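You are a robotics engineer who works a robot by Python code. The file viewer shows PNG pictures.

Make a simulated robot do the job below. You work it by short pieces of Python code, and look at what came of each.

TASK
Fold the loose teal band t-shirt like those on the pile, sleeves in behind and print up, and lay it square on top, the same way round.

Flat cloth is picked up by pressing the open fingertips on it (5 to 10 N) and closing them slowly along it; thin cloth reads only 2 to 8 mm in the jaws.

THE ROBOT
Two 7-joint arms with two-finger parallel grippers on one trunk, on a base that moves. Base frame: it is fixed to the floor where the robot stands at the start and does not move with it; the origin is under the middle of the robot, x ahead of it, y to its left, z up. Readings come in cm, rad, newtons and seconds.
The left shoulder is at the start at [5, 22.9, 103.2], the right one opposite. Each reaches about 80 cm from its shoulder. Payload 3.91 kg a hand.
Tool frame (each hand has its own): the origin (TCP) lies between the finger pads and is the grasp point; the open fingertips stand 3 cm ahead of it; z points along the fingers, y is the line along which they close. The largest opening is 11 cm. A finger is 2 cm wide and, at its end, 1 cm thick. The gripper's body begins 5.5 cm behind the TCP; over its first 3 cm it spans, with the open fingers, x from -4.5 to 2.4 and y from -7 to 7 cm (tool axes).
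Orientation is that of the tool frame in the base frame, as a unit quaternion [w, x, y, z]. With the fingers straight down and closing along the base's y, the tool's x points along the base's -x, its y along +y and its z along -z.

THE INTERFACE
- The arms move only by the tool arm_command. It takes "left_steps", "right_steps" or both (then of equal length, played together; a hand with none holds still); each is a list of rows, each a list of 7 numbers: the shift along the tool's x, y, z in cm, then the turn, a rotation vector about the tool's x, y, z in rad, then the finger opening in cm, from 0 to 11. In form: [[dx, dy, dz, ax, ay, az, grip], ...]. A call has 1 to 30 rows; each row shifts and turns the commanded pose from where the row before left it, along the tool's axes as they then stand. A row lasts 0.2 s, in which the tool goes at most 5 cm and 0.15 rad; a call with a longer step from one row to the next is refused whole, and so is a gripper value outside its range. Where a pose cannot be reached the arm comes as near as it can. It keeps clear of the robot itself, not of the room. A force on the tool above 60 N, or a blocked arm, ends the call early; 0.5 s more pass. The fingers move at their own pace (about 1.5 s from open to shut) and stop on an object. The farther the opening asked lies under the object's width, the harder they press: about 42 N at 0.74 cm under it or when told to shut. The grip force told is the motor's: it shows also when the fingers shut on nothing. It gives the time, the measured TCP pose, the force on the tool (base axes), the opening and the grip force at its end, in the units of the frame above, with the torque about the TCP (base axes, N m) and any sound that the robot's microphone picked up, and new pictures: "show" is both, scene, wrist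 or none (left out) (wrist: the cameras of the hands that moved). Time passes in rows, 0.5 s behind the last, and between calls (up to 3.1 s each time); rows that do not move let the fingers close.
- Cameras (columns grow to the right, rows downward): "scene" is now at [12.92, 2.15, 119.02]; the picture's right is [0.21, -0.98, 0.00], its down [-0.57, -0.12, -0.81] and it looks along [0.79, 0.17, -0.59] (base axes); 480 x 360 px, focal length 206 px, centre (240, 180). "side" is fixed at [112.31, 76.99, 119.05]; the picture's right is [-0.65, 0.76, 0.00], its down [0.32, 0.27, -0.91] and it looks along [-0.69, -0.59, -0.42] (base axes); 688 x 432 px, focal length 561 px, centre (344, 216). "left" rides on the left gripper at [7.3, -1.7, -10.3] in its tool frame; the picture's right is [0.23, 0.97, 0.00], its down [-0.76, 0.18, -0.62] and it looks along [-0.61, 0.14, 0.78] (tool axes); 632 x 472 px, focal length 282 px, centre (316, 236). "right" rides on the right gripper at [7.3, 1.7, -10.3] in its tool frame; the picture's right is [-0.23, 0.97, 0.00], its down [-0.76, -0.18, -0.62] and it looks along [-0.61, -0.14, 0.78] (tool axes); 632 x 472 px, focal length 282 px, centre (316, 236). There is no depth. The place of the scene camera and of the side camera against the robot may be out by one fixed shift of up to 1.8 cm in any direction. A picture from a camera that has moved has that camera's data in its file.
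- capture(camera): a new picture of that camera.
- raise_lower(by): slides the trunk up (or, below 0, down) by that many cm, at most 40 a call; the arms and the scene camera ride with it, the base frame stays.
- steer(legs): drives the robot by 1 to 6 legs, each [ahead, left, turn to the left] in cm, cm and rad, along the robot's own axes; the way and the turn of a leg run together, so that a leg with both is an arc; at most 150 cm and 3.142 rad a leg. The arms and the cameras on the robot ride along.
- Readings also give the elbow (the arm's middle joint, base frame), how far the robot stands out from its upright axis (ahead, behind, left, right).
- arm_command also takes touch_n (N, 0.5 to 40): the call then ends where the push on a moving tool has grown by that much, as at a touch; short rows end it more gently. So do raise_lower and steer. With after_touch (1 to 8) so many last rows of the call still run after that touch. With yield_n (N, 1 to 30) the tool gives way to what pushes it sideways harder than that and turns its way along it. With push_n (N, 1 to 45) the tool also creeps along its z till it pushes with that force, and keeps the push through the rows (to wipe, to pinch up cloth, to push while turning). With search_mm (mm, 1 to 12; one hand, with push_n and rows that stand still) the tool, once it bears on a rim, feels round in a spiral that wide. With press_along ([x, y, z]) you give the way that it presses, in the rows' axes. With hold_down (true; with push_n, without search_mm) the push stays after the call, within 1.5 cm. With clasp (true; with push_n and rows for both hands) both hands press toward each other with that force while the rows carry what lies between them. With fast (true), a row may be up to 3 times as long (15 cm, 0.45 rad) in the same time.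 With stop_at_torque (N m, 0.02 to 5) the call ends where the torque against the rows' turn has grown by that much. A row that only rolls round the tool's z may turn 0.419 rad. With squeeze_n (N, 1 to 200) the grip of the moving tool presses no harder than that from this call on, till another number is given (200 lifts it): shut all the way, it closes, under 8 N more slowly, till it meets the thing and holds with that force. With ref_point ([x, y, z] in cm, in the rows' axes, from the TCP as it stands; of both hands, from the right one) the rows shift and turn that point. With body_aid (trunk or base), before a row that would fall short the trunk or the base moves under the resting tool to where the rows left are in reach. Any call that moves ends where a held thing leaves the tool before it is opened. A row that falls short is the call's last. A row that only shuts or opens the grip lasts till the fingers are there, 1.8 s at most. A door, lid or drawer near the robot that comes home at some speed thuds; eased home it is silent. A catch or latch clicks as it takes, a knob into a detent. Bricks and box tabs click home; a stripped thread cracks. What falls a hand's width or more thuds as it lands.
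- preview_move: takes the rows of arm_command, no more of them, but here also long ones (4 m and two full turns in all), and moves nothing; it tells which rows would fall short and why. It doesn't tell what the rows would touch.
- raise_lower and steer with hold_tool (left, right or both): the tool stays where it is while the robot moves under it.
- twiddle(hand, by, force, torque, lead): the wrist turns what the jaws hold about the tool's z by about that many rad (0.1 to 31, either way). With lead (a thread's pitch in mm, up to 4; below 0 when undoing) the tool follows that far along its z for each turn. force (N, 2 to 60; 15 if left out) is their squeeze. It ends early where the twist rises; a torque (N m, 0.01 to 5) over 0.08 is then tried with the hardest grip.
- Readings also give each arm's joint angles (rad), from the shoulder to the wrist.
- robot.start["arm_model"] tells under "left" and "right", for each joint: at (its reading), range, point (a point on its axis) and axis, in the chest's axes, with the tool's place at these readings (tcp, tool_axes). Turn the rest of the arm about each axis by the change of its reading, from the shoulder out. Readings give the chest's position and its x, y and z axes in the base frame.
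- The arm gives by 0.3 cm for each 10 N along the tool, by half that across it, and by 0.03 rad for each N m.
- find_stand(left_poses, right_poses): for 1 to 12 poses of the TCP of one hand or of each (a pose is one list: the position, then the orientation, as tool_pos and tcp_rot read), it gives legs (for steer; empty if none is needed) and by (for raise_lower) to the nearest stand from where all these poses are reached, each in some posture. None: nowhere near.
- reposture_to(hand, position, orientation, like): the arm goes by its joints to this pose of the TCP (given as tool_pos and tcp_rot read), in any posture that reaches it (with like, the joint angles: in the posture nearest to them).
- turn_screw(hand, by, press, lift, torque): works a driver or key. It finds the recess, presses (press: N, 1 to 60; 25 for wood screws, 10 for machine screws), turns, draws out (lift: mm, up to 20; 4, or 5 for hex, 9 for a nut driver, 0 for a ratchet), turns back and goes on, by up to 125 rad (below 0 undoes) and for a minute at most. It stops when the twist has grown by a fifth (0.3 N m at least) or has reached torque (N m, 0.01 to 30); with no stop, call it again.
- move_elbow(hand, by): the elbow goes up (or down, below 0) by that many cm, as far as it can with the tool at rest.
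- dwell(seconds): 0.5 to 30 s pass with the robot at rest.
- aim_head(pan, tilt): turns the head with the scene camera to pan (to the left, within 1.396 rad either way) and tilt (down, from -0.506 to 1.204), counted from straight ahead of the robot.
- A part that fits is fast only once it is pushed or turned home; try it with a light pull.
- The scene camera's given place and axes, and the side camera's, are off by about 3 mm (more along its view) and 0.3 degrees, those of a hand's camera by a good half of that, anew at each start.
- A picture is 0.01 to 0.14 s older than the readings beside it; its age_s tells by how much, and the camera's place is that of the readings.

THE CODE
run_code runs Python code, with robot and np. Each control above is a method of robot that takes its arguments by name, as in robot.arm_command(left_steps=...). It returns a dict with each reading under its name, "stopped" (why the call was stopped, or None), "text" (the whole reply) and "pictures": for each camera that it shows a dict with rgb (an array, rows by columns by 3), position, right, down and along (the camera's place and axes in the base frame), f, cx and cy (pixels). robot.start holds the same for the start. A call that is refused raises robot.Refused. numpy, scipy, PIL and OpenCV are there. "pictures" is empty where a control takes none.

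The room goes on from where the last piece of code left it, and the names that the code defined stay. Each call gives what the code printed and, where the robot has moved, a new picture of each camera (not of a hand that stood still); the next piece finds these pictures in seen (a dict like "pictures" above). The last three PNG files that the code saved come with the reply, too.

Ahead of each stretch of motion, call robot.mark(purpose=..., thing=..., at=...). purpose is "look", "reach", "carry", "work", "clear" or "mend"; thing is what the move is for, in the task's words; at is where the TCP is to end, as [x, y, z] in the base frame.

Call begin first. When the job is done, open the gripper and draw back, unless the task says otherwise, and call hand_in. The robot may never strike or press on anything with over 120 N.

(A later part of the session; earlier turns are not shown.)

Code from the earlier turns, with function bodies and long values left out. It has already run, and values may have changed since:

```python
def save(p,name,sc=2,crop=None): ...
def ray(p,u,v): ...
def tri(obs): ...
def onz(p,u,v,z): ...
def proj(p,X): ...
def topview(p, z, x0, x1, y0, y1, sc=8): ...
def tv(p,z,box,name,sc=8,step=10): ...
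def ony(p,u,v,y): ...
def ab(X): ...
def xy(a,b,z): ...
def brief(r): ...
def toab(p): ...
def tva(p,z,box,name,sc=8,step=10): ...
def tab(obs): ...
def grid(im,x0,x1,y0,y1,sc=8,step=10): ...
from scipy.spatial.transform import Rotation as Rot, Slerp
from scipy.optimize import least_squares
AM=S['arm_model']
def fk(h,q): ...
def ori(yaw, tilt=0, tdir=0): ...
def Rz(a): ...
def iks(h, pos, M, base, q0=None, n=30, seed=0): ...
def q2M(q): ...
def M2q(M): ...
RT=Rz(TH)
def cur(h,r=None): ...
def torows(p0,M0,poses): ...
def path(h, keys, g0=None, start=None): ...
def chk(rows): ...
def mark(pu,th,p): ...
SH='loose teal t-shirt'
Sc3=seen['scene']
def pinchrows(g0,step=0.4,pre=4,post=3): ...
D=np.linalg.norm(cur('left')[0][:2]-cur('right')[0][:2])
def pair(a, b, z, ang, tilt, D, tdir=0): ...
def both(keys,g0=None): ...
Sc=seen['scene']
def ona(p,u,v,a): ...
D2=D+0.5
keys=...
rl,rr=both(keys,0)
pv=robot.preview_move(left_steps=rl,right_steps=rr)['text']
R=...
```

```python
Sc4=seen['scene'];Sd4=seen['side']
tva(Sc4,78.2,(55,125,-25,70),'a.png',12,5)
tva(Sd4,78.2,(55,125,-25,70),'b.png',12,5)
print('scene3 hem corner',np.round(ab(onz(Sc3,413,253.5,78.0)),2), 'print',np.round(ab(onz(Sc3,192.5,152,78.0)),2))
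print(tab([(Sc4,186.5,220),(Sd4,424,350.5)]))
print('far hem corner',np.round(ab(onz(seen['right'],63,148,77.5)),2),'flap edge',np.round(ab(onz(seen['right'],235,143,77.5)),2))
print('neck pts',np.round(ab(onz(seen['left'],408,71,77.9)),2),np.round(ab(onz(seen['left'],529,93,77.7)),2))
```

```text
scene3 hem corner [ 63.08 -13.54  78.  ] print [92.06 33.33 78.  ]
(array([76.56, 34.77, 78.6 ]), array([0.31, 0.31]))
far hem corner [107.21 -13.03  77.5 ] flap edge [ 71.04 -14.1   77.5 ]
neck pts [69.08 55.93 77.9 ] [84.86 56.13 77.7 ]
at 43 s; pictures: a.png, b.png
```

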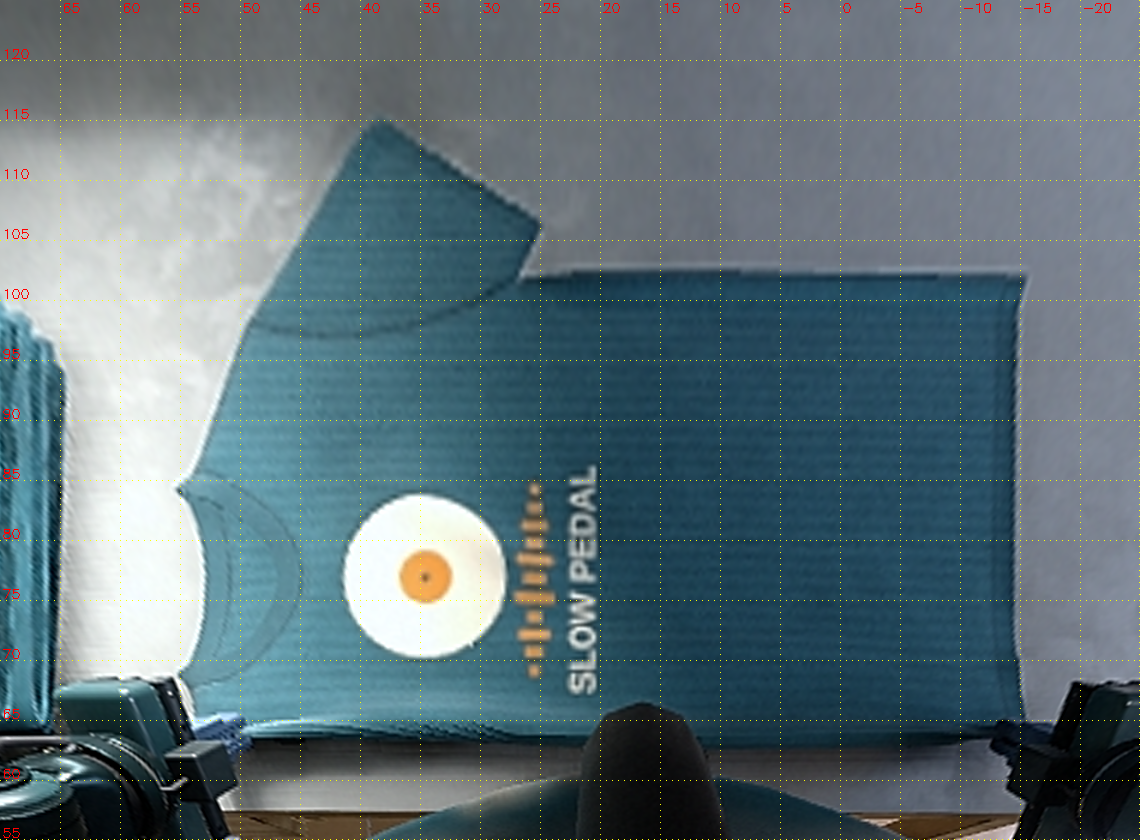

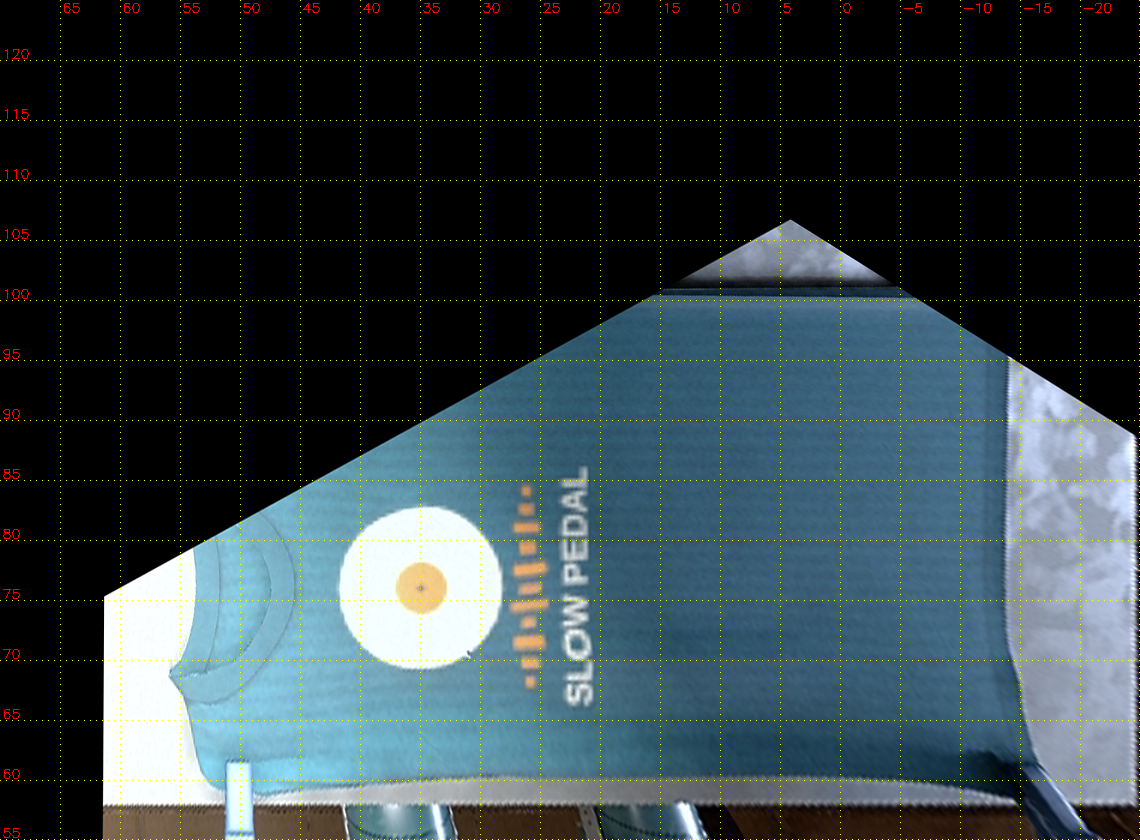

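```python
pl,Ml,_=cur('left');pr_,Mr,_=cur('right')
kl=[(1,pl,Ml,2.6),(2,pl,Ml,2.6),(6,[62.6,54.5,83.5],ori(90,31),2.6),(9,[64.5,55.5,87.5],ori(90,27),3),(15,[79,51.5,88],ori(90,9),4.5),(19,[85.7,49.6,86],ori(90),5)]
kr=[(1,pr_,Mr,2.6),(2,pr_,Mr,2.6),(6,[62.5,-16.7,83.5],ori(-90,31),2.6),(9,[64.5,-17.7,87.5],ori(-90,27),3),(15,[79,-13.7,88],ori(-90,9),4.5),(19,[85.7,-11.8,86],ori(-90),5)]
rl=path('left',kl,0);rr=path('right',kr,0)
pv=robot.preview_move(left_steps=rl,right_steps=rr)['text'];print(chk(rl),chk(rr),pv)
if pv.startswith('every row'):
    mark('clear',SH+': let go of the near fold',[64.5,55.5,87.5])
    R=robot.arm_command(left_steps=rl,right_steps=rr);brief(R)
    mark('reach',SH+': shoulder and hem at the far fold line',[90.7,49.6,80.5])
    R=robot.steer(legs=[[5,0,0]]);brief(R)
```

```text
(19, np.float64(3.06), np.float64(0.052)) (19, np.float64(3.05), np.float64(0.052)) every row is in reach
stopped None t 47.6
left ab [85.62 49.61 86.13] F [0.6, -0.1, 0.2] open 4.9 gf 0.0 elbow [ 64.4  59.7 123.8] q [-1.162, 2.517, 0.545, 1.515, 2.051, -0.871, -1.037]
right ab [ 85.69 -11.9   86.12] F [-0.1, -0.3, -0.1] open 5.0 gf 0.1 elbow [ 59.9 -27.  108.5] q [1.215, 0.925, -1.372, 1.524, 1.358, -1.471, -0.972]
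base ab [35.3 19.4] 0.217 chest z 115.13 out [56.0, 30.0, 47.0, 53.0]
stopped None t 48.8
left ab [90.75 49.67 86.09] F [0.1, -0.1, -0.4] open 4.9 gf 0.0 elbow [ 69.4  59.8 123.8] q [-1.161, 2.515, 0.543, 1.518, 2.047, -0.867, -1.033]
right ab [ 90.82 -11.84  86.11] F [0.4, -0.1, -0.2] open 5.0 gf 0.0 elbow [ 64.9 -26.9 108.5] q [1.215, 0.927, -1.372, 1.529, 1.356, -1.47, -0.969]
base ab [40.2 19.2] 0.217 chest z 115.13 out [56.0, 30.0, 47.0, 53.0]
at 49 s; pictures: scene, right, left, side
```

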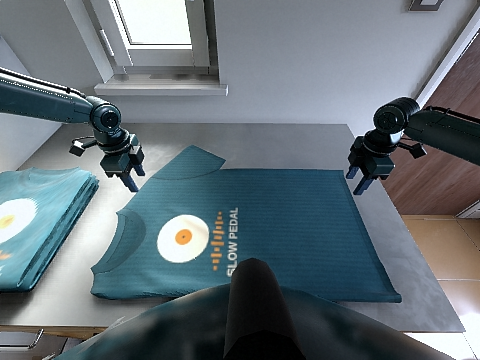

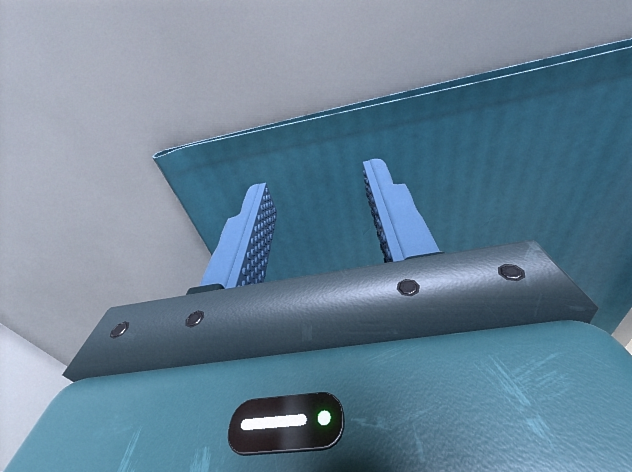

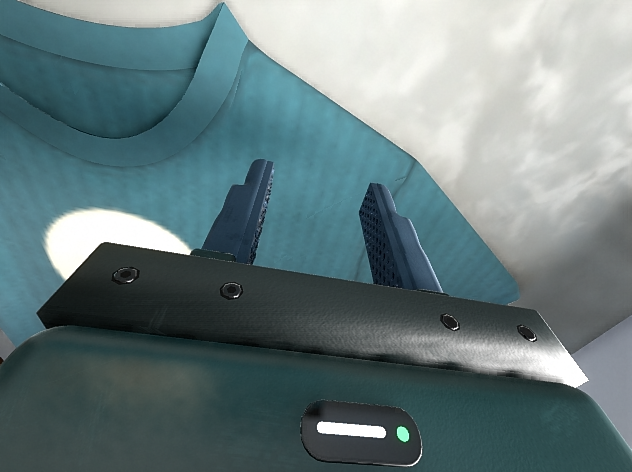

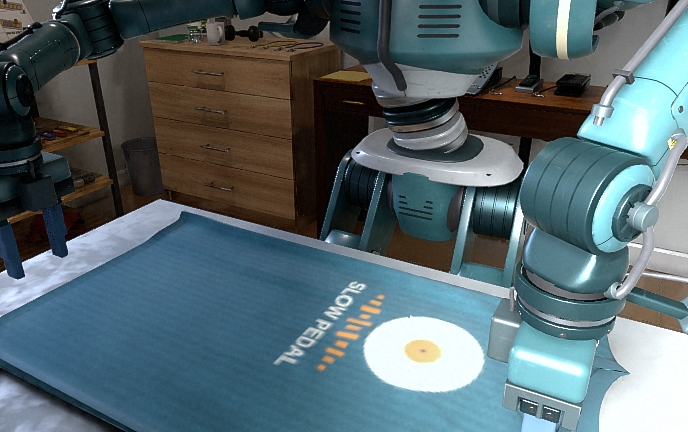

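```python
Sc5=seen['scene'];L5=seen['left'];R5=seen['right']
tva(Sc5,78.4,(55,125,-25,70),'a.png',12,5)
for uv in[(223,2),(248,40),(330,98),(415,160),(518,298)]: print('L',np.round(ab(onz(L5,*uv,77.7)),2))
for uv in[(153,156),(300,122),(450,85),(630,42),(210,258)]: print('R',np.round(ab(onz(R5,*uv,77.8)),2))
print(tab([(R5,153,156),(Sc5,342,170)]))
```

```text
L [84.3  56.15 77.7 ]
L [85.69 54.83 77.7 ]
L [90.84 53.05 77.7 ]
L [97.69 50.58 77.7 ]
L [114.68  39.27  77.7 ]
R [101.92 -14.13  77.8 ]
R [ 91.4  -14.02  77.8 ]
R [ 82.18 -14.04  77.8 ]
R [ 72.78 -14.    77.8 ]
R [102.46  -4.39  77.8 ]
(array([101.05, -14.47,  79.02]), array([0.02, 0.02]))
at 49 s; pictures: a.png
```

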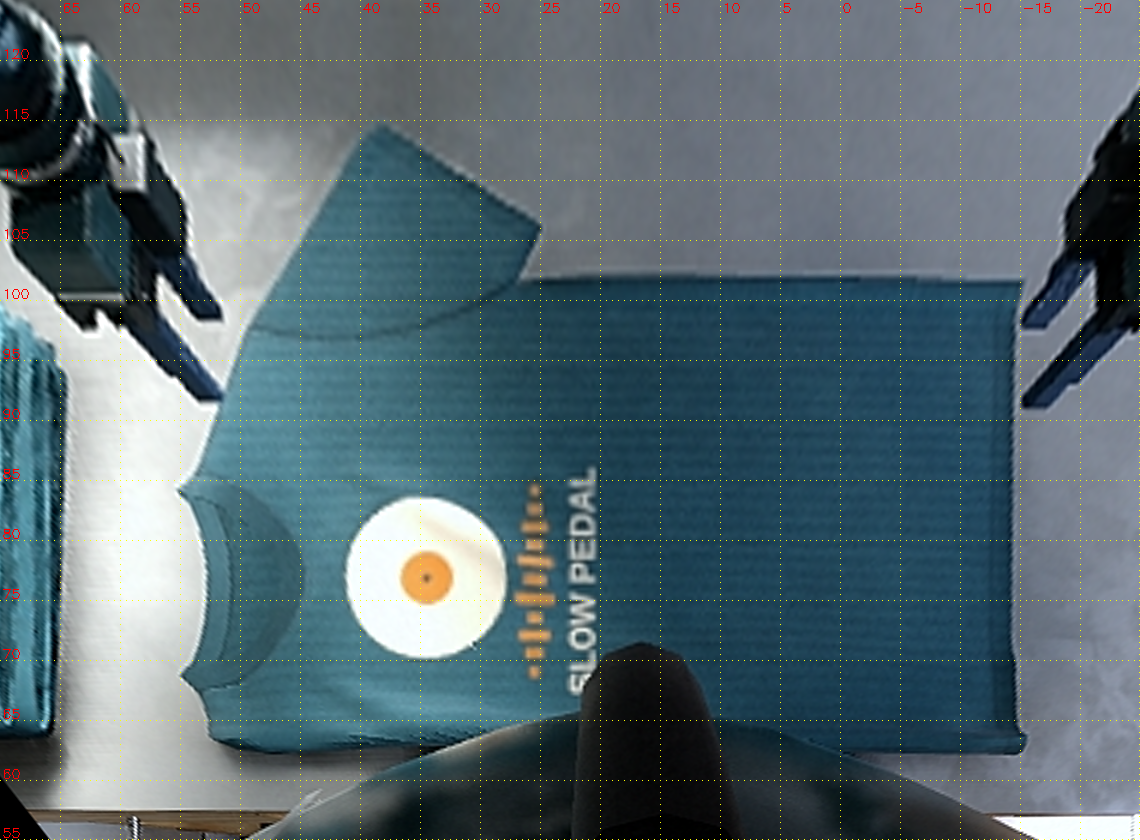

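```python
mark('reach',SH+': shoulder and hem at the far fold line',[90.1,50.1,80.5])
rl=path('left',[(3,[90.1,50.1,82],ori(90),5),(5,[90.1,50.1,81.0],ori(90),5)],5)
rr=path('right',[(3,[90.1,-11.7,82],ori(-90),5),(5,[90.1,-11.7,81.0],ori(-90),5)],5)
R=robot.arm_command(left_steps=rl,right_steps=rr);brief(R)
mark('work',SH+': pinch the far fold line',[90.1,50.1,80.5])
pr=pinchrows(5.0,0.5,pre=6,post=4)
R=robot.arm_command(left_steps=pr,right_steps=pr,push_n=7.5);brief(R)
save(R['pictures']['right'] if 'right' in R['pictures'] else robot.capture(camera='right')['pictures']['right'],'a.png',6,(230,110,400,230))
```

```text
stopped None t 49.6
left ab [90.32 49.91 84.54] F [0.1, 0.0, 0.1] open 4.9 gf 0.0 elbow [ 70.2  58.8 124. ] q [-1.164, 2.56, 0.461, 1.517, 2.11, -0.784, -1.061]
right ab [ 90.13 -11.75  82.92] F [0.4, -0.3, -0.2] open 5.0 gf 0.0 elbow [ 64.6 -26.9 107.4] q [1.157, 0.922, -1.395, 1.518, 1.323, -1.4, -0.963]
base ab [40.2 19.2] 0.217 chest z 115.23 out [56.0, 30.0, 46.0, 53.0]
stopped None t 50.2
left ab [90.17 50.01 84.4 ] F [0.4, -0.1, 0.0] open 4.9 gf 0.3 elbow [ 70.1  58.8 124. ] q [-1.166, 2.559, 0.457, 1.52, 2.107, -0.78, -1.059]
right ab [ 90.13 -11.73  82.69] F [0.7, -0.7, -0.2] open 5.0 gf 0.0 elbow [ 64.6 -26.8 107.3] q [1.154, 0.92, -1.395, 1.517, 1.321, -1.396, -0.963]
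base ab [40.2 19.2] 0.217 chest z 115.23 out [56.0, 30.0, 46.0, 53.0]
at 50 s; pictures: scene, right, left, side, a.png
```

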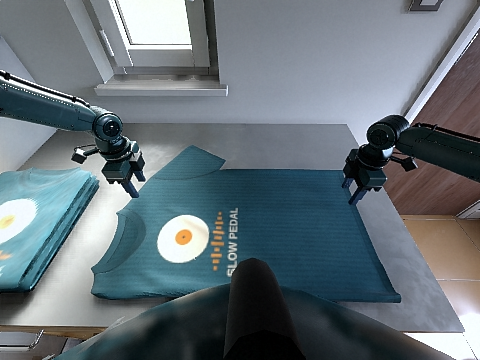

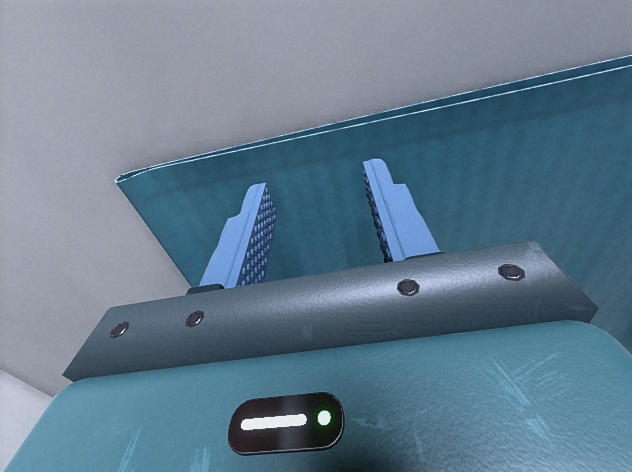

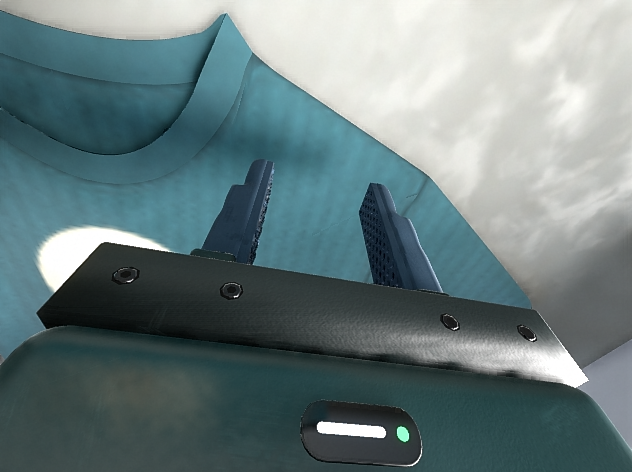

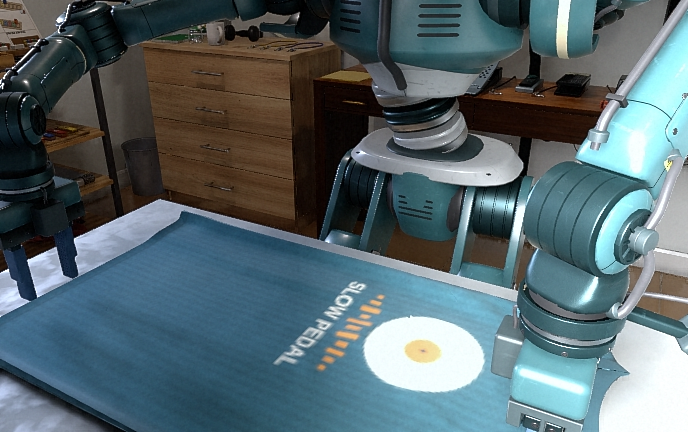

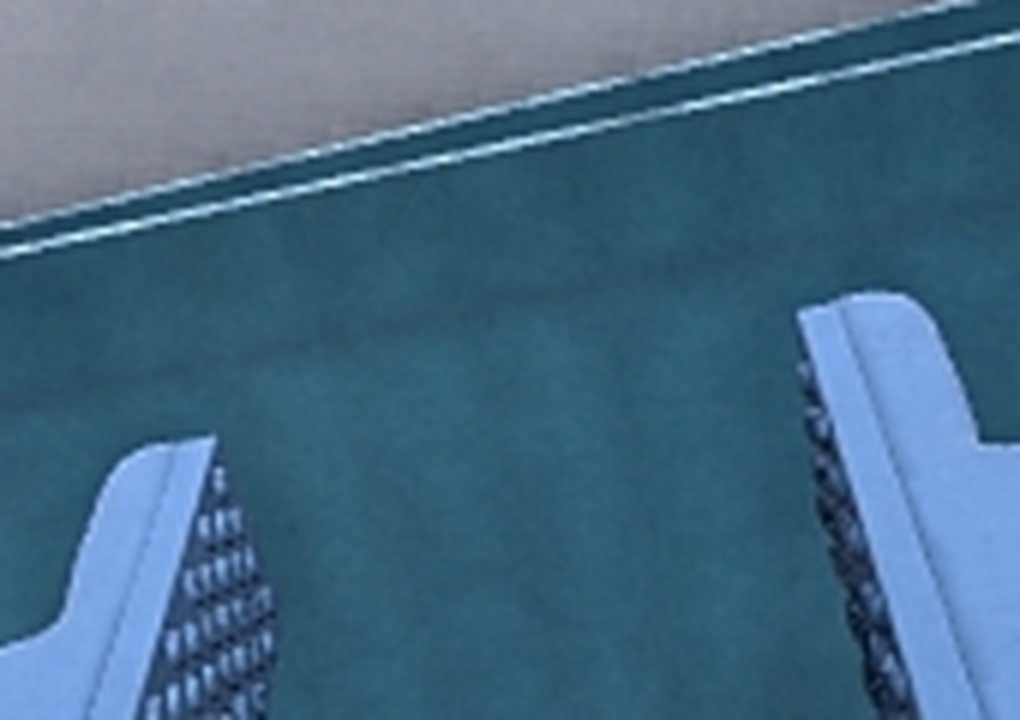

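```python
print(R['text'][:900])
base=(40.2,19.2,0.007,115.2)
def swivel(h,pos,M,base,q0,zs):
    Rb=Rz(base[2]);p=Rb.T@(np.array(pos)-np.array([base[0],base[1],base[3]]));Mt=Rb.T@M;rg=np.array(AM[h]['range']);q=np.clip(q0,rg[:,0]+1e-3,rg[:,1]-1e-3)
    for z in zs:
        qi=q.copy()
        def f(q):
            a,b,pts=fk(h,q);return np.r_[a-p,20*Rot.from_matrix(b@Mt.T).as_rotvec(),0.3*(pts[3][2]+base[3]-z),0.02*(q-qi)]
        r=least_squares(f,qi,bounds=(rg[:,0],rg[:,1]));q=r.x
        print(z,np.round(q,2),np.round(Rb@fk(h,q)[2][3]+np.array([base[0],base[1],base[3]]),1),round(np.linalg.norm(r.fun[:6]),2))
swivel('left',*cur('left')[:2],base,R['left_joint angles'],[123,121,119,117,115,113,111,109,107])
```

```text
time_s: 50.2
left_tool_pos: [77.76, 67.71, 84.4]
left_tcp_rot: [-0.002, 0.626, 0.779, 0.004]
left_force: [0.4, -0.1, 0.0]
left_ft_torque: [0.01, 0.04, 0.01]
left_opening: 4.9
left_gripper_force: 0.3
left_joint angles: [-1.166, 2.559, 0.457, 1.52, 2.107, -0.78, -1.059]
left_elbow: [56.31, 72.11, 124.01]
left hand out of reach, approached as far as the arm can: row 1 (row 1: joint 1, 2 at its end (1 is at the shoulder); short by 0.0 cm and 0.0 rad)
right_tool_pos: [90.59, 7.32, 82.69]
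right_tcp_rot: [-0.002, 0.777, -0.63, 0.004]
right_force: [0.7, -0.7, -0.2]
right_ft_torque: [0.09, 0.08, 0.0]
right_opening: 5.0
right_gripper_force: 0.0
right_joint angles: [1.154, 0.92, -1.395, 1.517, 1.321, -1.396, -0.963]
right_elbow: [68.8, -12.7, 107.3]
left joints allow a turn about the tool's z of: [1.92, -4.014]
right joints allow a turn about the tool's z of: [4.014, -1.92]
trunk travel left (down,
123 [-1.15  2.57  0.43  1.52  2.13 -0.76 -1.07] [ 69.8  58.5 124.3] 0.26
121 [-1.15  2.57  0.43  1.52  2.13 -0.76 -1.08] [ 69.8  58.5 124.3] 0.26
119 [-1.15  2.57  0.43  1.52  2.13 -0.76 -1.08] [ 69.8  58.5 124.3] 0.26
117 [-1.15  2.56  0.44  1.53  2.12 -0.77 -1.07] [ 69.7  58.7 124.3] 0.34
115 [-1.15  2.55  0.45  1.53  2.11 -0.77 -1.06] [ 69.6  58.9 124.2] 0.43
113 [-1.15  2.54  0.45  1.54  2.09 -0.77 -1.06] [ 69.5  59.1 124.2] 0.53
111 [-1.15  2.53  0.46  1.54  2.08 -0.77 -1.05] [ 69.3  59.3 124.1] 0.62
109 [-1.15  2.52  0.47  1.54  2.07 -0.77 -1.05] [ 69.2  59.5 124.1] 0.71
107 [-1.15  2.52  0.47  1.55  2.06 -0.78 -1.04] [ 69.1  59.7 124. ] 0.81
at 50 s; pictures: none, as the robot has not moved
```

```python
def world(h,q,base):
    p,M,pts=fk(h,q);Rb=Rz(base[2]);o=np.array([base[0],base[1],base[3]]);return Rb@p+o,Rb@M,(Rb@pts.T).T+o
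q0=np.array(R['left_joint angles'])
for z in(84.4,90):
  for like in([1.2,0.92,-1.4,1.5,1.35,-1.45,-0.97],[0.7,0.7,-0.8,1.5,1.1,-1.7,-1.0],[1.7,0.8,-2.2,1.5,1.7,-1.1,-1.0]):
    q1=iks('left',[90.1,50.1,z],ori(90),base,q0=np.array(like))[0];print(z,q1)
    for t in np.linspace(0,1,7):
        p,M,pts=world('left',q0+(q1[0]-q0)*t,base);print('   ',np.round(p+3*M[:,2],1),'wrist',np.round(pts[5]),'elb',np.round(pts[3]))
```

```text
84.4 (array([ 1.15,  0.89, -1.33,  1.5 ,  1.32, -1.47, -0.98]), array([ 64.,  65., 107.]), np.float64(0.0))
    [89.9 49.9 81.3] wrist [ 90.  50. 103.] elb [ 70.  59. 124.]
    [87.6 69.5 90.3] wrist [ 86.  65. 112.] elb [ 61.  66. 128.]
    [79.1 79.9 91.3] wrist [ 78.  76. 113.] elb [ 52.  70. 126.]
    [73.8 79.9 85. ] wrist [ 74.  79. 107.] elb [ 47.  73. 119.]
    [75.6 72.1 78.4] wrist [ 76.  74. 100.] elb [ 48.  73. 111.]
    [82.2 60.8 76.7] wrist [84. 64. 98.] elb [ 55.  70. 106.]
    [89.9 50.4 81.3] wrist [ 90.  50. 103.] elb [ 64.  65. 107.]
84.4 (array([ 0.84,  0.77, -0.83,  1.5 ,  1.06, -1.69, -1.07]), array([ 63.,  63., 101.]), np.float64(0.0))
    [89.9 49.9 81.3] wrist [ 90.  50. 103.] elb [ 70.  59. 124.]
    [87.9 68.2 89.6] wrist [ 86.  64. 111.] elb [ 61.  66. 127.]
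    [80.3 78.5 90.9] wrist [ 80.  74. 112.] elb [ 52.  71. 125.]
    [74.9 79.8 85.7] wrist [ 75.  78. 108.] elb [ 47.  73. 117.]
    [75.8 73.4 79.3] wrist [ 77.  74. 101.] elb [ 48.  72. 109.]
    [82.2 62.4 77.1] wrist [84. 64. 99.] elb [ 54.  69. 102.]
    [90.3 49.9 81.5] wrist [ 90.  50. 103.] elb [ 63.  63. 101.]
84.4 (array([ 1.59,  0.86, -1.98,  1.5 ,  1.61, -1.18, -0.95]), array([ 66.,  65., 115.]), np.float64(0.0))
    [89.9 49.9 81.3] wrist [ 90.  50. 103.] elb [ 70.  59. 124.]
    [86.7 71.9 91.1] wrist [ 84.  68. 113.] elb [ 59.  66. 129.]
    [76.7 81.7 90.2] wrist [ 75.  79. 112.] elb [ 50.  71. 126.]
    [72.5 78.4 81.6] wrist [ 71.  80. 104.] elb [ 46.  73. 118.]
    [76.4 67.  75.1] wrist [76. 73. 96.] elb [ 49.  73. 111.]
    [83.3 55.4 75.4] wrist [84. 61. 97.] elb [ 58.  70. 109.]
    [90.2 50.1 81.4] wrist [ 90.  50. 103.] elb [ 67.  65. 115.]
90 (array([ 1.24,  0.91, -1.29,  1.56,  1.37, -1.58, -0.96]), array([ 64.,  66., 109.]), np.float64(0.0))
    [89.9 49.9 81.3] wrist [ 90.  50. 103.] elb [ 70.  59. 124.]
    [87.6 68.9 90.9] wrist [ 86.  65. 113.] elb [ 61.  65. 129.]
    [79.4 78.7 92.5] wrist [ 78.  75. 114.] elb [ 51.  70. 127.]
    [74.7 78.4 87.1] wrist [ 74.  78. 109.] elb [ 46.  73. 120.]
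    [76.8 70.6 81.6] wrist [ 77.  74. 103.] elb [ 48.  73. 112.]
    [83.3 59.7 81.3] wrist [ 84.  63. 103.] elb [ 55.  70. 107.]
    [90.2 49.9 87.1] wrist [ 90.  50. 109.] elb [ 64.  66. 109.]
90 (array([ 0.92,  0.79, -0.8 ,  1.56,  1.12, -1.81, -1.04]), array([ 64.,  63., 103.]), np.float64(0.0))
    [89.9 49.9 81.3] wrist [ 90.  50. 103.] elb [ 70.  59. 124.]
    [87.8 67.6 90.1] wrist [ 86.  64. 112.] elb [ 61.  66. 128.]
    [80.4 77.3 91.9] wrist [ 80.  73. 114.] elb [ 52.  71. 125.]
    [75.4 78.2 87.5] wrist [ 76.  77. 109.] elb [ 47.  73. 118.]
    [76.6 71.9 82.3] wrist [ 78.  73. 104.] elb [ 48.  72. 109.]
    [82.8 61.4 81.4] wrist [ 84.  64. 103.] elb [ 55.  69. 103.]
    [90.1 49.8 86.9] wrist [ 90.  50. 109.] elb [ 64.  63. 102.]
90 (array([ 1.7 ,  0.9 , -1.95,  1.56,  1.65, -1.29, -0.94]), array([ 66.,  65., 117.]), np.float64(0.0))
    [89.9 49.9 81.3] wrist [ 90.  50. 103.] elb [ 70.  59. 124.]
    [86.8 71.4 91.8] wrist [ 85.  67. 113.] elb [ 59.  66. 130.]
    [77.2 80.7 91.7] wrist [ 75.  78. 113.] elb [ 49.  71. 127.]
    [73.6 77.3 84.1] wrist [ 72.  79. 106.] elb [ 45.  73. 119.]
    [77.7 66.2 78.8] wrist [ 77.  72. 100.] elb [ 49.  73. 112.]
    [84.3 55.1 80.3] wrist [ 85.  61. 101.] elb [ 58.  70. 111.]
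    [90.3 50.2 87.1] wrist [ 90.  50. 109.] elb [ 66.  65. 117.]
at 50 s; pictures: none, as the robot has not moved
```

```python
poses=[(90.1,80.5,0),(86,92,3),(76,101.5,8),(66,104,10),(72,98.5,10),(84,89,10),(96,81.2,10),(96,81.2,0),(98,81.5,0)]
for cz in(94,97,100,103,106):
    base=(40.2,19.2,0.007,cz);print('chest',cz)
    for h,b,yw in(('left',50.1,90),('right',-11.7,-90)):
        q=np.array(R[h+'_joint angles']);out=[]
        for a,z,t in poses:
            q,el,e=iks(h,[a,b,z],ori(yw,t,180),base,q0=q)[0]
            rg=np.array(AM[h]['range']);out.append((float(e),round(float(np.minimum(q-rg[:,0],rg[:,1]-q).min()),2)))
        print('  ',h,out)
```

```text
chest 94
   left [(0.0, 0.12), (0.0, 0.16), (0.0, 0.18), (0.0, 0.03), (0.0, 0.21), (0.0, 0.18), (0.39, -0.0), (0.0, 0.08), (0.0, 0.01)]
   right [(0.0, 0.18), (0.0, -0.0), (0.0, -0.0), (2.0, -0.0), (0.0, -0.0), (0.0, 0.19), (0.0, 0.25), (0.0, 0.34), (0.0, 0.28)]
chest 97
   left [(0.0, 0.12), (0.0, 0.18), (0.0, 0.26), (0.0, 0.09), (0.0, 0.28), (0.0, 0.19), (0.77, -0.0), (0.0, 0.06), (0.0, 0.01)]
   right [(0.0, 0.24), (0.0, -0.0), (0.0, -0.0), (0.65, -0.0), (0.0, 0.06), (0.0, 0.25), (0.0, 0.31), (0.0, 0.4), (0.0, 0.34)]
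chest 100
   left [(0.0, 0.11), (0.0, 0.19), (0.0, 0.31), (0.0, 0.15), (0.0, 0.35), (0.0, 0.2), (1.34, -0.0), (0.0, 0.03), (0.35, -0.0)]
   right [(0.0, 0.31), (0.0, -0.0), (0.0, -0.0), (0.0, -0.0), (0.0, 0.1), (0.0, 0.3), (0.0, 0.36), (0.0, 0.44), (0.0, 0.39)]
chest 103
   left [(0.0, 0.11), (0.0, 0.2), (0.0, 0.34), (0.0, 0.21), (0.0, 0.42), (0.0, 0.2), (2.11, -0.0), (0.0, 0.0), (1.12, -0.0)]
   right [(0.0, 0.37), (0.0, 0.06), (0.0, -0.0), (0.0, -0.0), (0.0, 0.11), (0.0, 0.31), (0.0, 0.37), (0.0, 0.47), (0.0, 0.42)]
chest 106
   left [(0.0, 0.08), (0.0, 0.2), (0.0, 0.36), (0.0, 0.27), (0.0, 0.39), (0.0, 0.2), (3.08, -0.0), (0.91, -0.0), (2.1, -0.0)]
   right [(0.0, 0.43), (0.0, 0.13), (0.0, -0.0), (0.0, -0.0), (0.0, 0.12), (0.0, 0.3), (0.0, 0.38), (0.0, 0.48), (0.0, 0.43)]
at 50 s; pictures: none, as the robot has not moved
```

```python
base=(40.2,19.2,0.007,115.2)
mark('mend','left arm at its shoulder limit: change posture',[90.1,50.1,94])
rl=path('left',[(4,[89,50.1,96],ori(90),5)],5)
print(robot.preview_move(left_steps=rl)['text'])
R=robot.arm_command(left_steps=rl);brief(R)
q1=iks('left',[90.1,50.1,94],ori(90),base,q0=np.array([1.0,0.8,-0.9,1.56,1.2,-1.75,-1.0]))[0];print(q1)
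try:
    R=robot.reposture_to(hand='left',position=xy(90.1,50.1,94).tolist(),orientation=M2q(RT@ori(90)),like=q1[0].tolist());brief(R)
except robot.Refused as e: print('refused',e)
```

```text
every row is in reach
stopped None t 51.5
left ab [89.1  50.12 95.93] F [0.4, -0.3, -0.1] open 4.9 gf 0.1 elbow [ 65.1  61.8 129.1] q [-0.89, 2.438, 0.529, 1.648, 2.107, -1.042, -1.061]
right ab [ 90.13 -11.73  82.62] F [0.2, -0.3, 0.4] open 5.0 gf 0.0 elbow [ 64.6 -26.8 107.2] q [1.154, 0.918, -1.395, 1.515, 1.321, -1.396, -0.965]
base ab [40.2 19.2] 0.217 chest z 115.11 out [55.0, 30.0, 49.0, 53.0]
(array([ 1.07,  0.84, -0.91,  1.58,  1.24, -1.83, -1.  ]), array([ 65.,  64., 106.]), np.float64(0.0))
stopped None t 55.6
left ab [90.13 50.11 94.05] F [0.4, -0.1, 0.0] open 4.9 gf 0.2 elbow [ 64.8  64.8 106.3] q [1.091, 0.857, -0.942, 1.59, 1.264, -1.819, -0.984]
right ab [ 90.12 -11.74  82.62] F [0.5, -0.3, 0.0] open 5.0 gf 0.1 elbow [ 64.6 -26.8 107.2] q [1.154, 0.918, -1.395, 1.515, 1.321, -1.396, -0.963]
base ab [40.2 19.2] 0.217 chest z 115.12 out [56.0, 30.0, 53.0, 53.0]
at 56 s; pictures: scene, left, side
```

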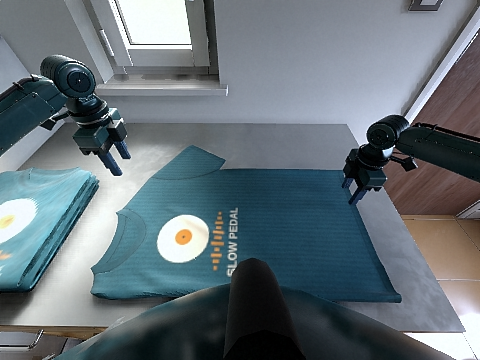

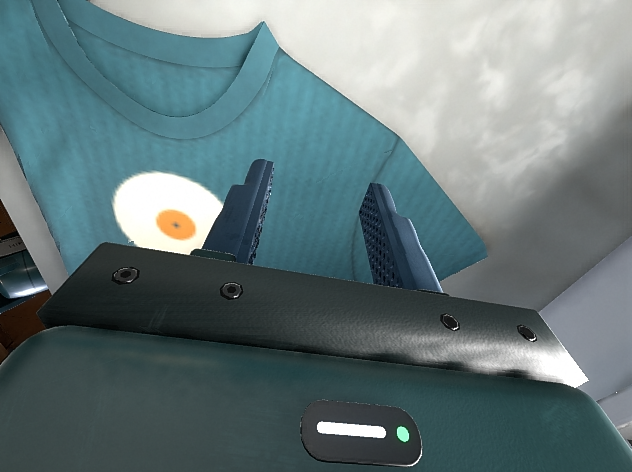

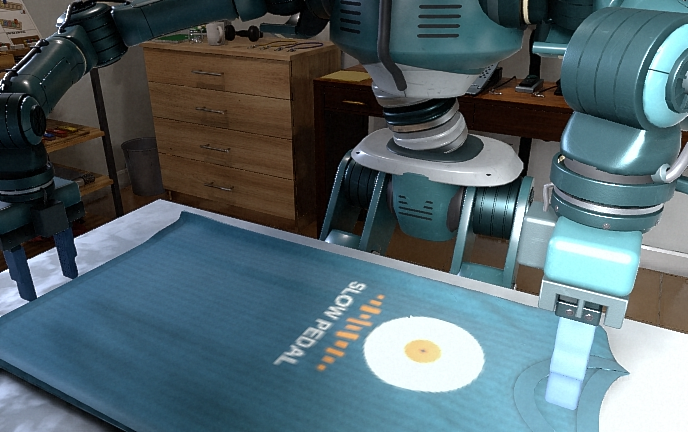

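```python
L6=seen['left']
for uv in[(263,21),(281,48),(398,136),(488,256),(176,225)]: print('L',np.round(ab(onz(L6,*uv,77.7)),2))
def go(rl=None,rr=None,**kw):
    global R
    a={}
    if rl is not None:a['left_steps']=rl
    if rr is not None:a['right_steps']=rr
    pv=robot.preview_move(**a)['text']
    print([chk(x) for x in a.values()],pv)
    if not pv.startswith('every row'): raise RuntimeError('not in reach')
    R=robot.arm_command(**a,**kw);brief(R)
    for l in R['text'].split('\n'):
        if 'reach' in l or 'sound' in l or 'short' in l: print('!!',l)
    return R
mark('reach',SH+': shoulder and hem at the far fold line',[90.1,50.1,80.5])
rl=path('left',[(5,[90.1,50.1,82.5],ori(90),5),(8,[90.1,50.1,81.0],ori(90),5)],5)
rr=path('right',[(5,[90.1,-11.7,82],ori(-90),5),(8,[90.1,-11.7,81.0],ori(-90),5)],5)
go(rl,rr)
if abs(cur('left')[0][2]-81)<0.4 and abs(cur('right')[0][2]-81)<0.4:
    mark('work',SH+': pinch the far fold line',[90.1,50.1,80.5])
    pr=pinchrows(5.0,0.5,pre=6,post=4)
    go(pr,pr,push_n=7.5)
    save(robot.capture(camera='right')['pictures']['right'],'a.png',6,(230,110,400,230))
```

```text
L [84.63 55.79 77.7 ]
L [86.21 54.41 77.7 ]
L [98.01 50.02 77.7 ]
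L [115.42  38.3   77.7 ]
L [76.74 34.32 77.7 ]
[(8, np.float64(3.28), np.float64(0.001)), (8, np.float64(0.4), np.float64(0.001))] every row is in reach
stopped None t 57.7
left ab [90.1  50.14 80.95] F [0.0, -0.3, 0.0] open 4.9 gf 0.1 elbow [ 63.3  63.7 101.6] q [0.883, 0.812, -1.016, 1.475, 1.115, -1.541, -1.04]
right ab [ 90.08 -11.69  81.  ] F [0.3, -0.4, 0.1] open 5.0 gf 0.0 elbow [ 64.7 -26.5 106.5] q [1.126, 0.904, -1.398, 1.485, 1.319, -1.368, -0.979]
base ab [40.2 19.2] 0.217 chest z 115.12 out [55.0, 30.0, 52.0, 52.0]
[(19, np.float64(0.0), np.float64(0.0)), (19, np.float64(0.0), np.float64(0.0))] every row is in reach
stopped None t 66.6
left ab [90.09 50.09 80.76] F [-1.8, -0.4, 7.7] open 0.55 gf 5.5 elbow [ 63.3  63.6 101.5] q [0.881, 0.806, -1.019, 1.47, 1.107, -1.539, -1.038]
right ab [ 90.19 -11.65  80.48] F [1.3, 0.9, 6.7] open 0.33 gf 4.4 elbow [ 64.7 -26.4 106.2] q [1.112, 0.897, -1.393, 1.47, 1.311, -1.351, -0.99]
base ab [40.2 19.2] 0.217 chest z 115.15 out [55.0, 30.0, 51.0, 52.0]
at 67 s; pictures: scene, right, left, side, a.png
```

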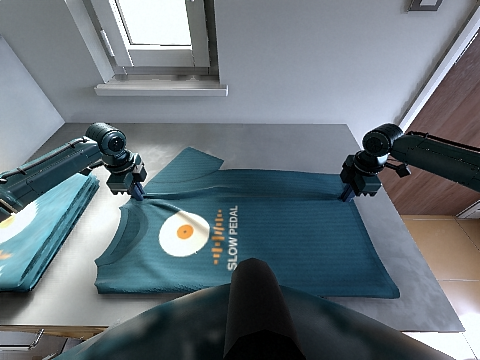

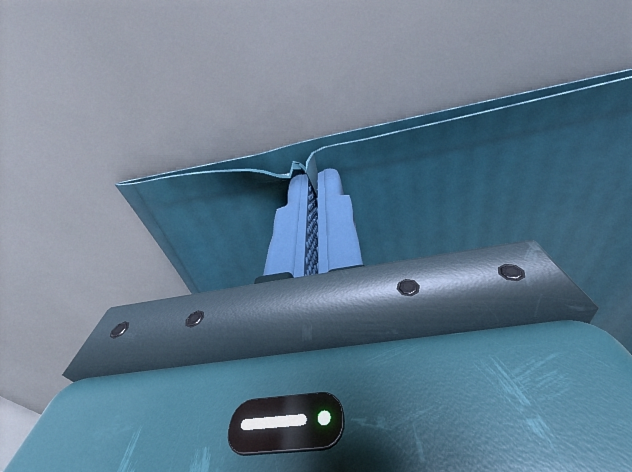

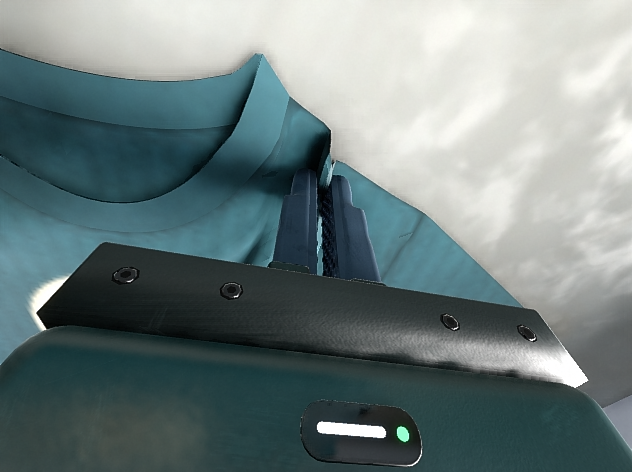

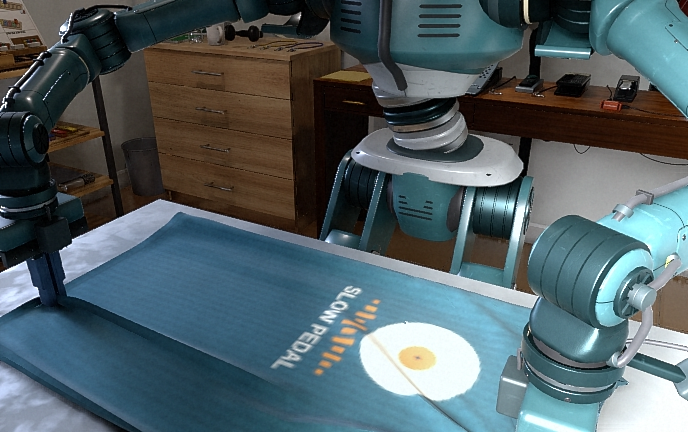

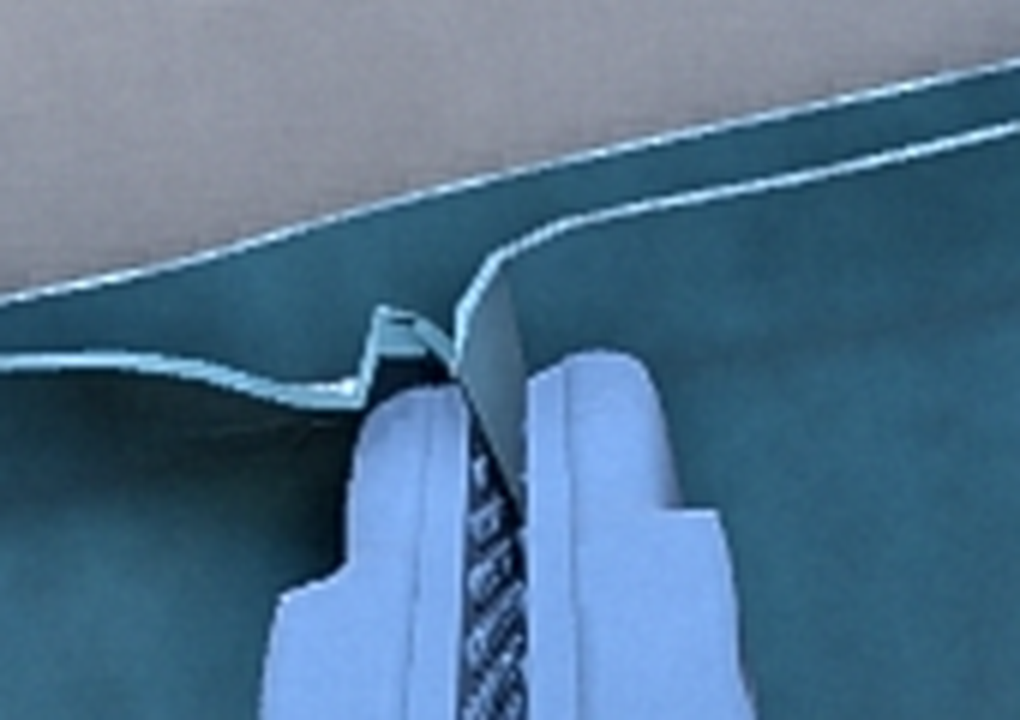

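```python
R7=seen['right'];L7=seen['left']
print('far hem corner now',np.round(ab(onz(R7,116,184,77.6)),2),np.round(ab(onz(R7,116,184,78.5)),2),tab([(R7,116,184),(seen['scene'],339,174.5)]))
for h in('left','right'):
    print(h,'F',np.round(ab(R[h+'_force']),2),'T',np.round(ab(R[h+'_ft_torque']),3),'z axis',np.round(cur(h)[1][:,2],4))
save(R7,'a.png',3,(90,60,470,300))
save(L7,'b.png',5,(230,40,450,280))
tva(seen['scene'],78.4,(55,125,-25,70),'c.png',12,5)
```

```text
far hem corner now [100.35 -14.41  77.6 ] [ 99.54 -14.73  78.5 ] (array([100.88, -14.2 ,  77.01]), array([0., 0.]))
left F [-1.84 -0.02  7.7 ] T [0.021 0.149 0.01 ] z axis [ 0.0065  0.0078 -0.9999]
right F [1.46 0.61 6.7 ] T [ 0.096 -0.031  0.   ] z axis [ 0.004   0.011  -0.9999]
at 67 s; pictures: a.png, b.png, c.png
```

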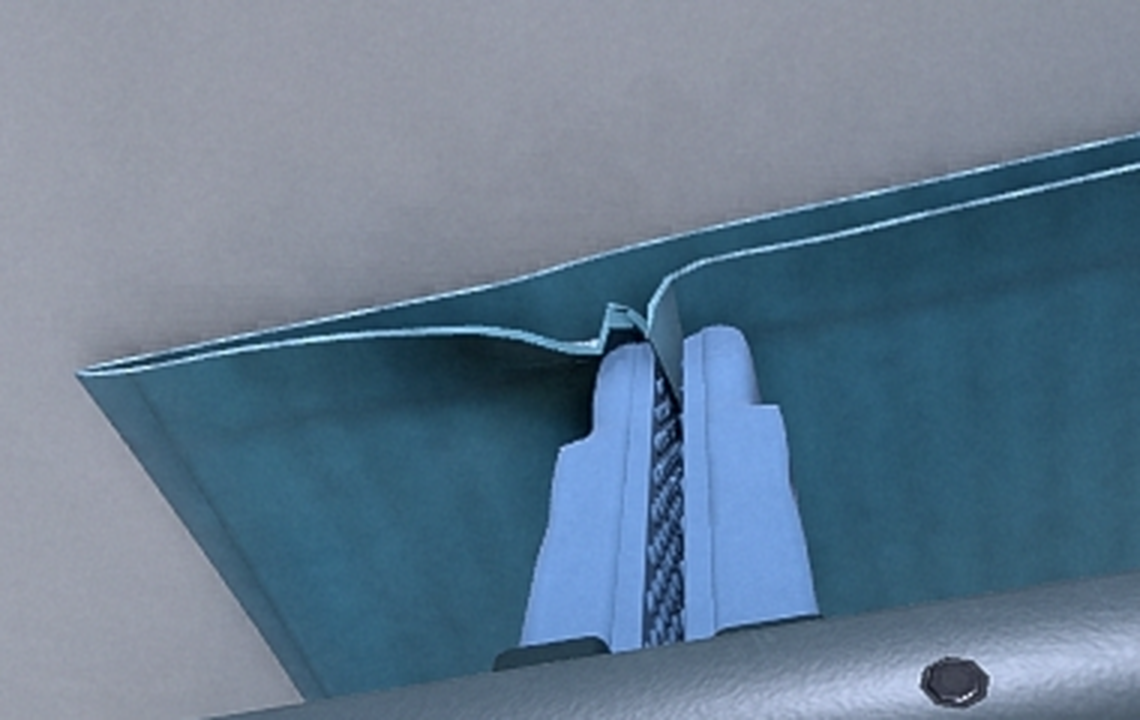

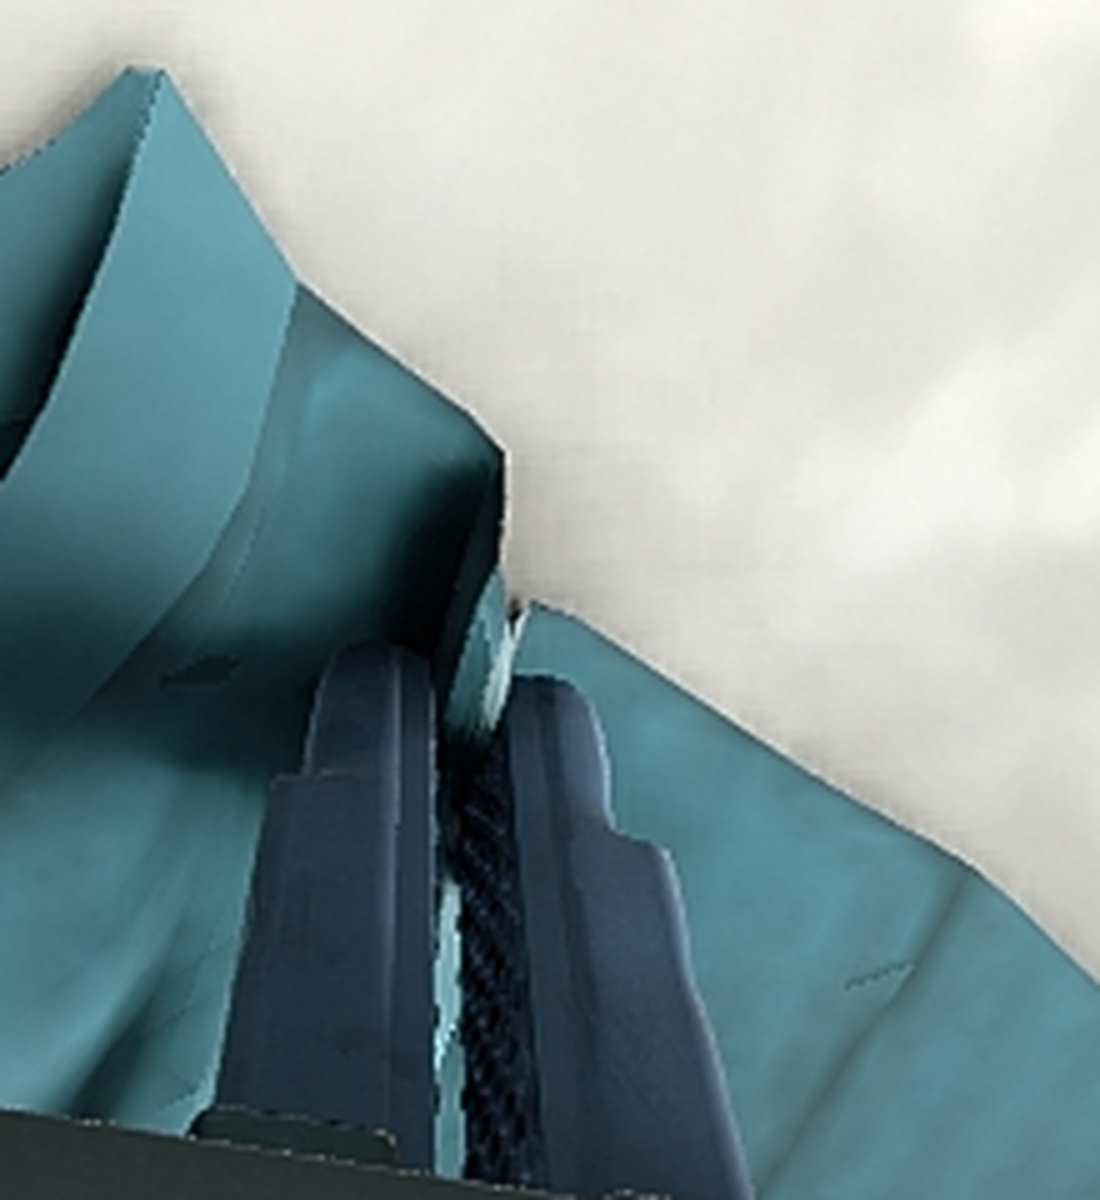

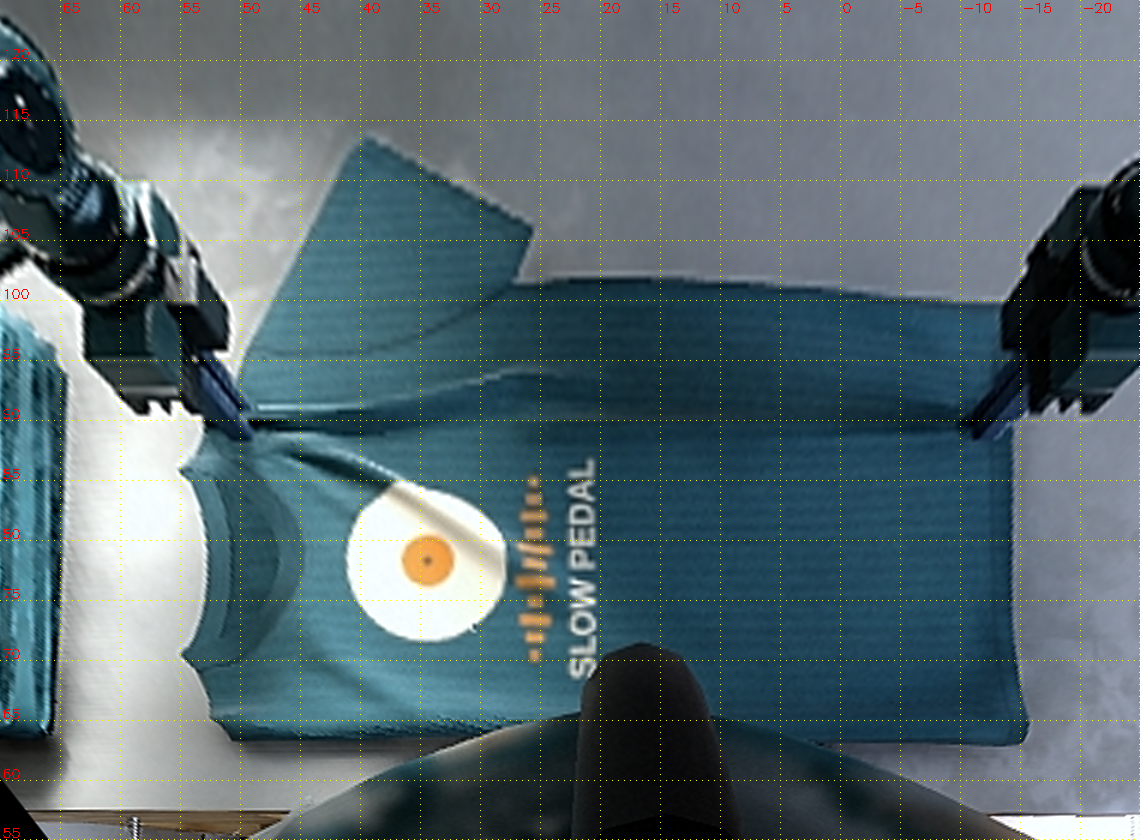

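```python
mark('mend',SH+': pinch both panels at the hem',[90.1,-11.7,80.5])
op=[[0,0,0,0,0,0,g] for g in(2,4,6,8)]
go(None,op)
go(None,[[0,0,0,0,0,0,8]]*5,push_n=10)
print('T',np.round(ab(R['right_ft_torque']),3),'z axis',np.round(cur('right')[1][:,2],4))
```

```text
[(4, np.float64(0.0), np.float64(0.0))] every row is in reach
stopped None t 69.2
left ab [90.1  50.09 80.76] F [-2.1, -0.3, 7.9] open 0.55 gf 4.6 elbow [ 63.3  63.6 101.5] q [0.881, 0.806, -1.019, 1.47, 1.107, -1.539, -1.038]
right ab [ 90.24 -11.63  80.58] F [-0.2, -0.1, 2.2] open 7.9 gf 0.1 elbow [ 64.7 -26.4 106.2] q [1.112, 0.899, -1.389, 1.473, 1.312, -1.351, -0.99]
base ab [40.2 19.2] 0.217 chest z 115.15 out [55.0, 30.0, 51.0, 52.0]
[(5, np.float64(0.0), np.float64(0.0))] every row is in reach
stopped None t 70.5
left ab [90.08 50.09 80.76] F [-1.7, -0.2, 8.0] open 0.55 gf 4.5 elbow [ 63.3  63.6 101.5] q [0.88, 0.805, -1.019, 1.47, 1.107, -1.538, -1.038]
right ab [ 90.24 -11.62  80.52] F [-1.4, -1.1, 9.6] open 7.9 gf 0.1 elbow [ 64.9 -26.2 106.2] q [1.112, 0.892, -1.391, 1.466, 1.307, -1.358, -0.988]
base ab [40.2 19.2] 0.217 chest z 115.15 out [55.0, 30.0, 51.0, 52.0]
T [ 0.098  0.03  -0.01 ] z axis [ 0.0018  0.0041 -1.    ]
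at 71 s; pictures: scene, right, side
```

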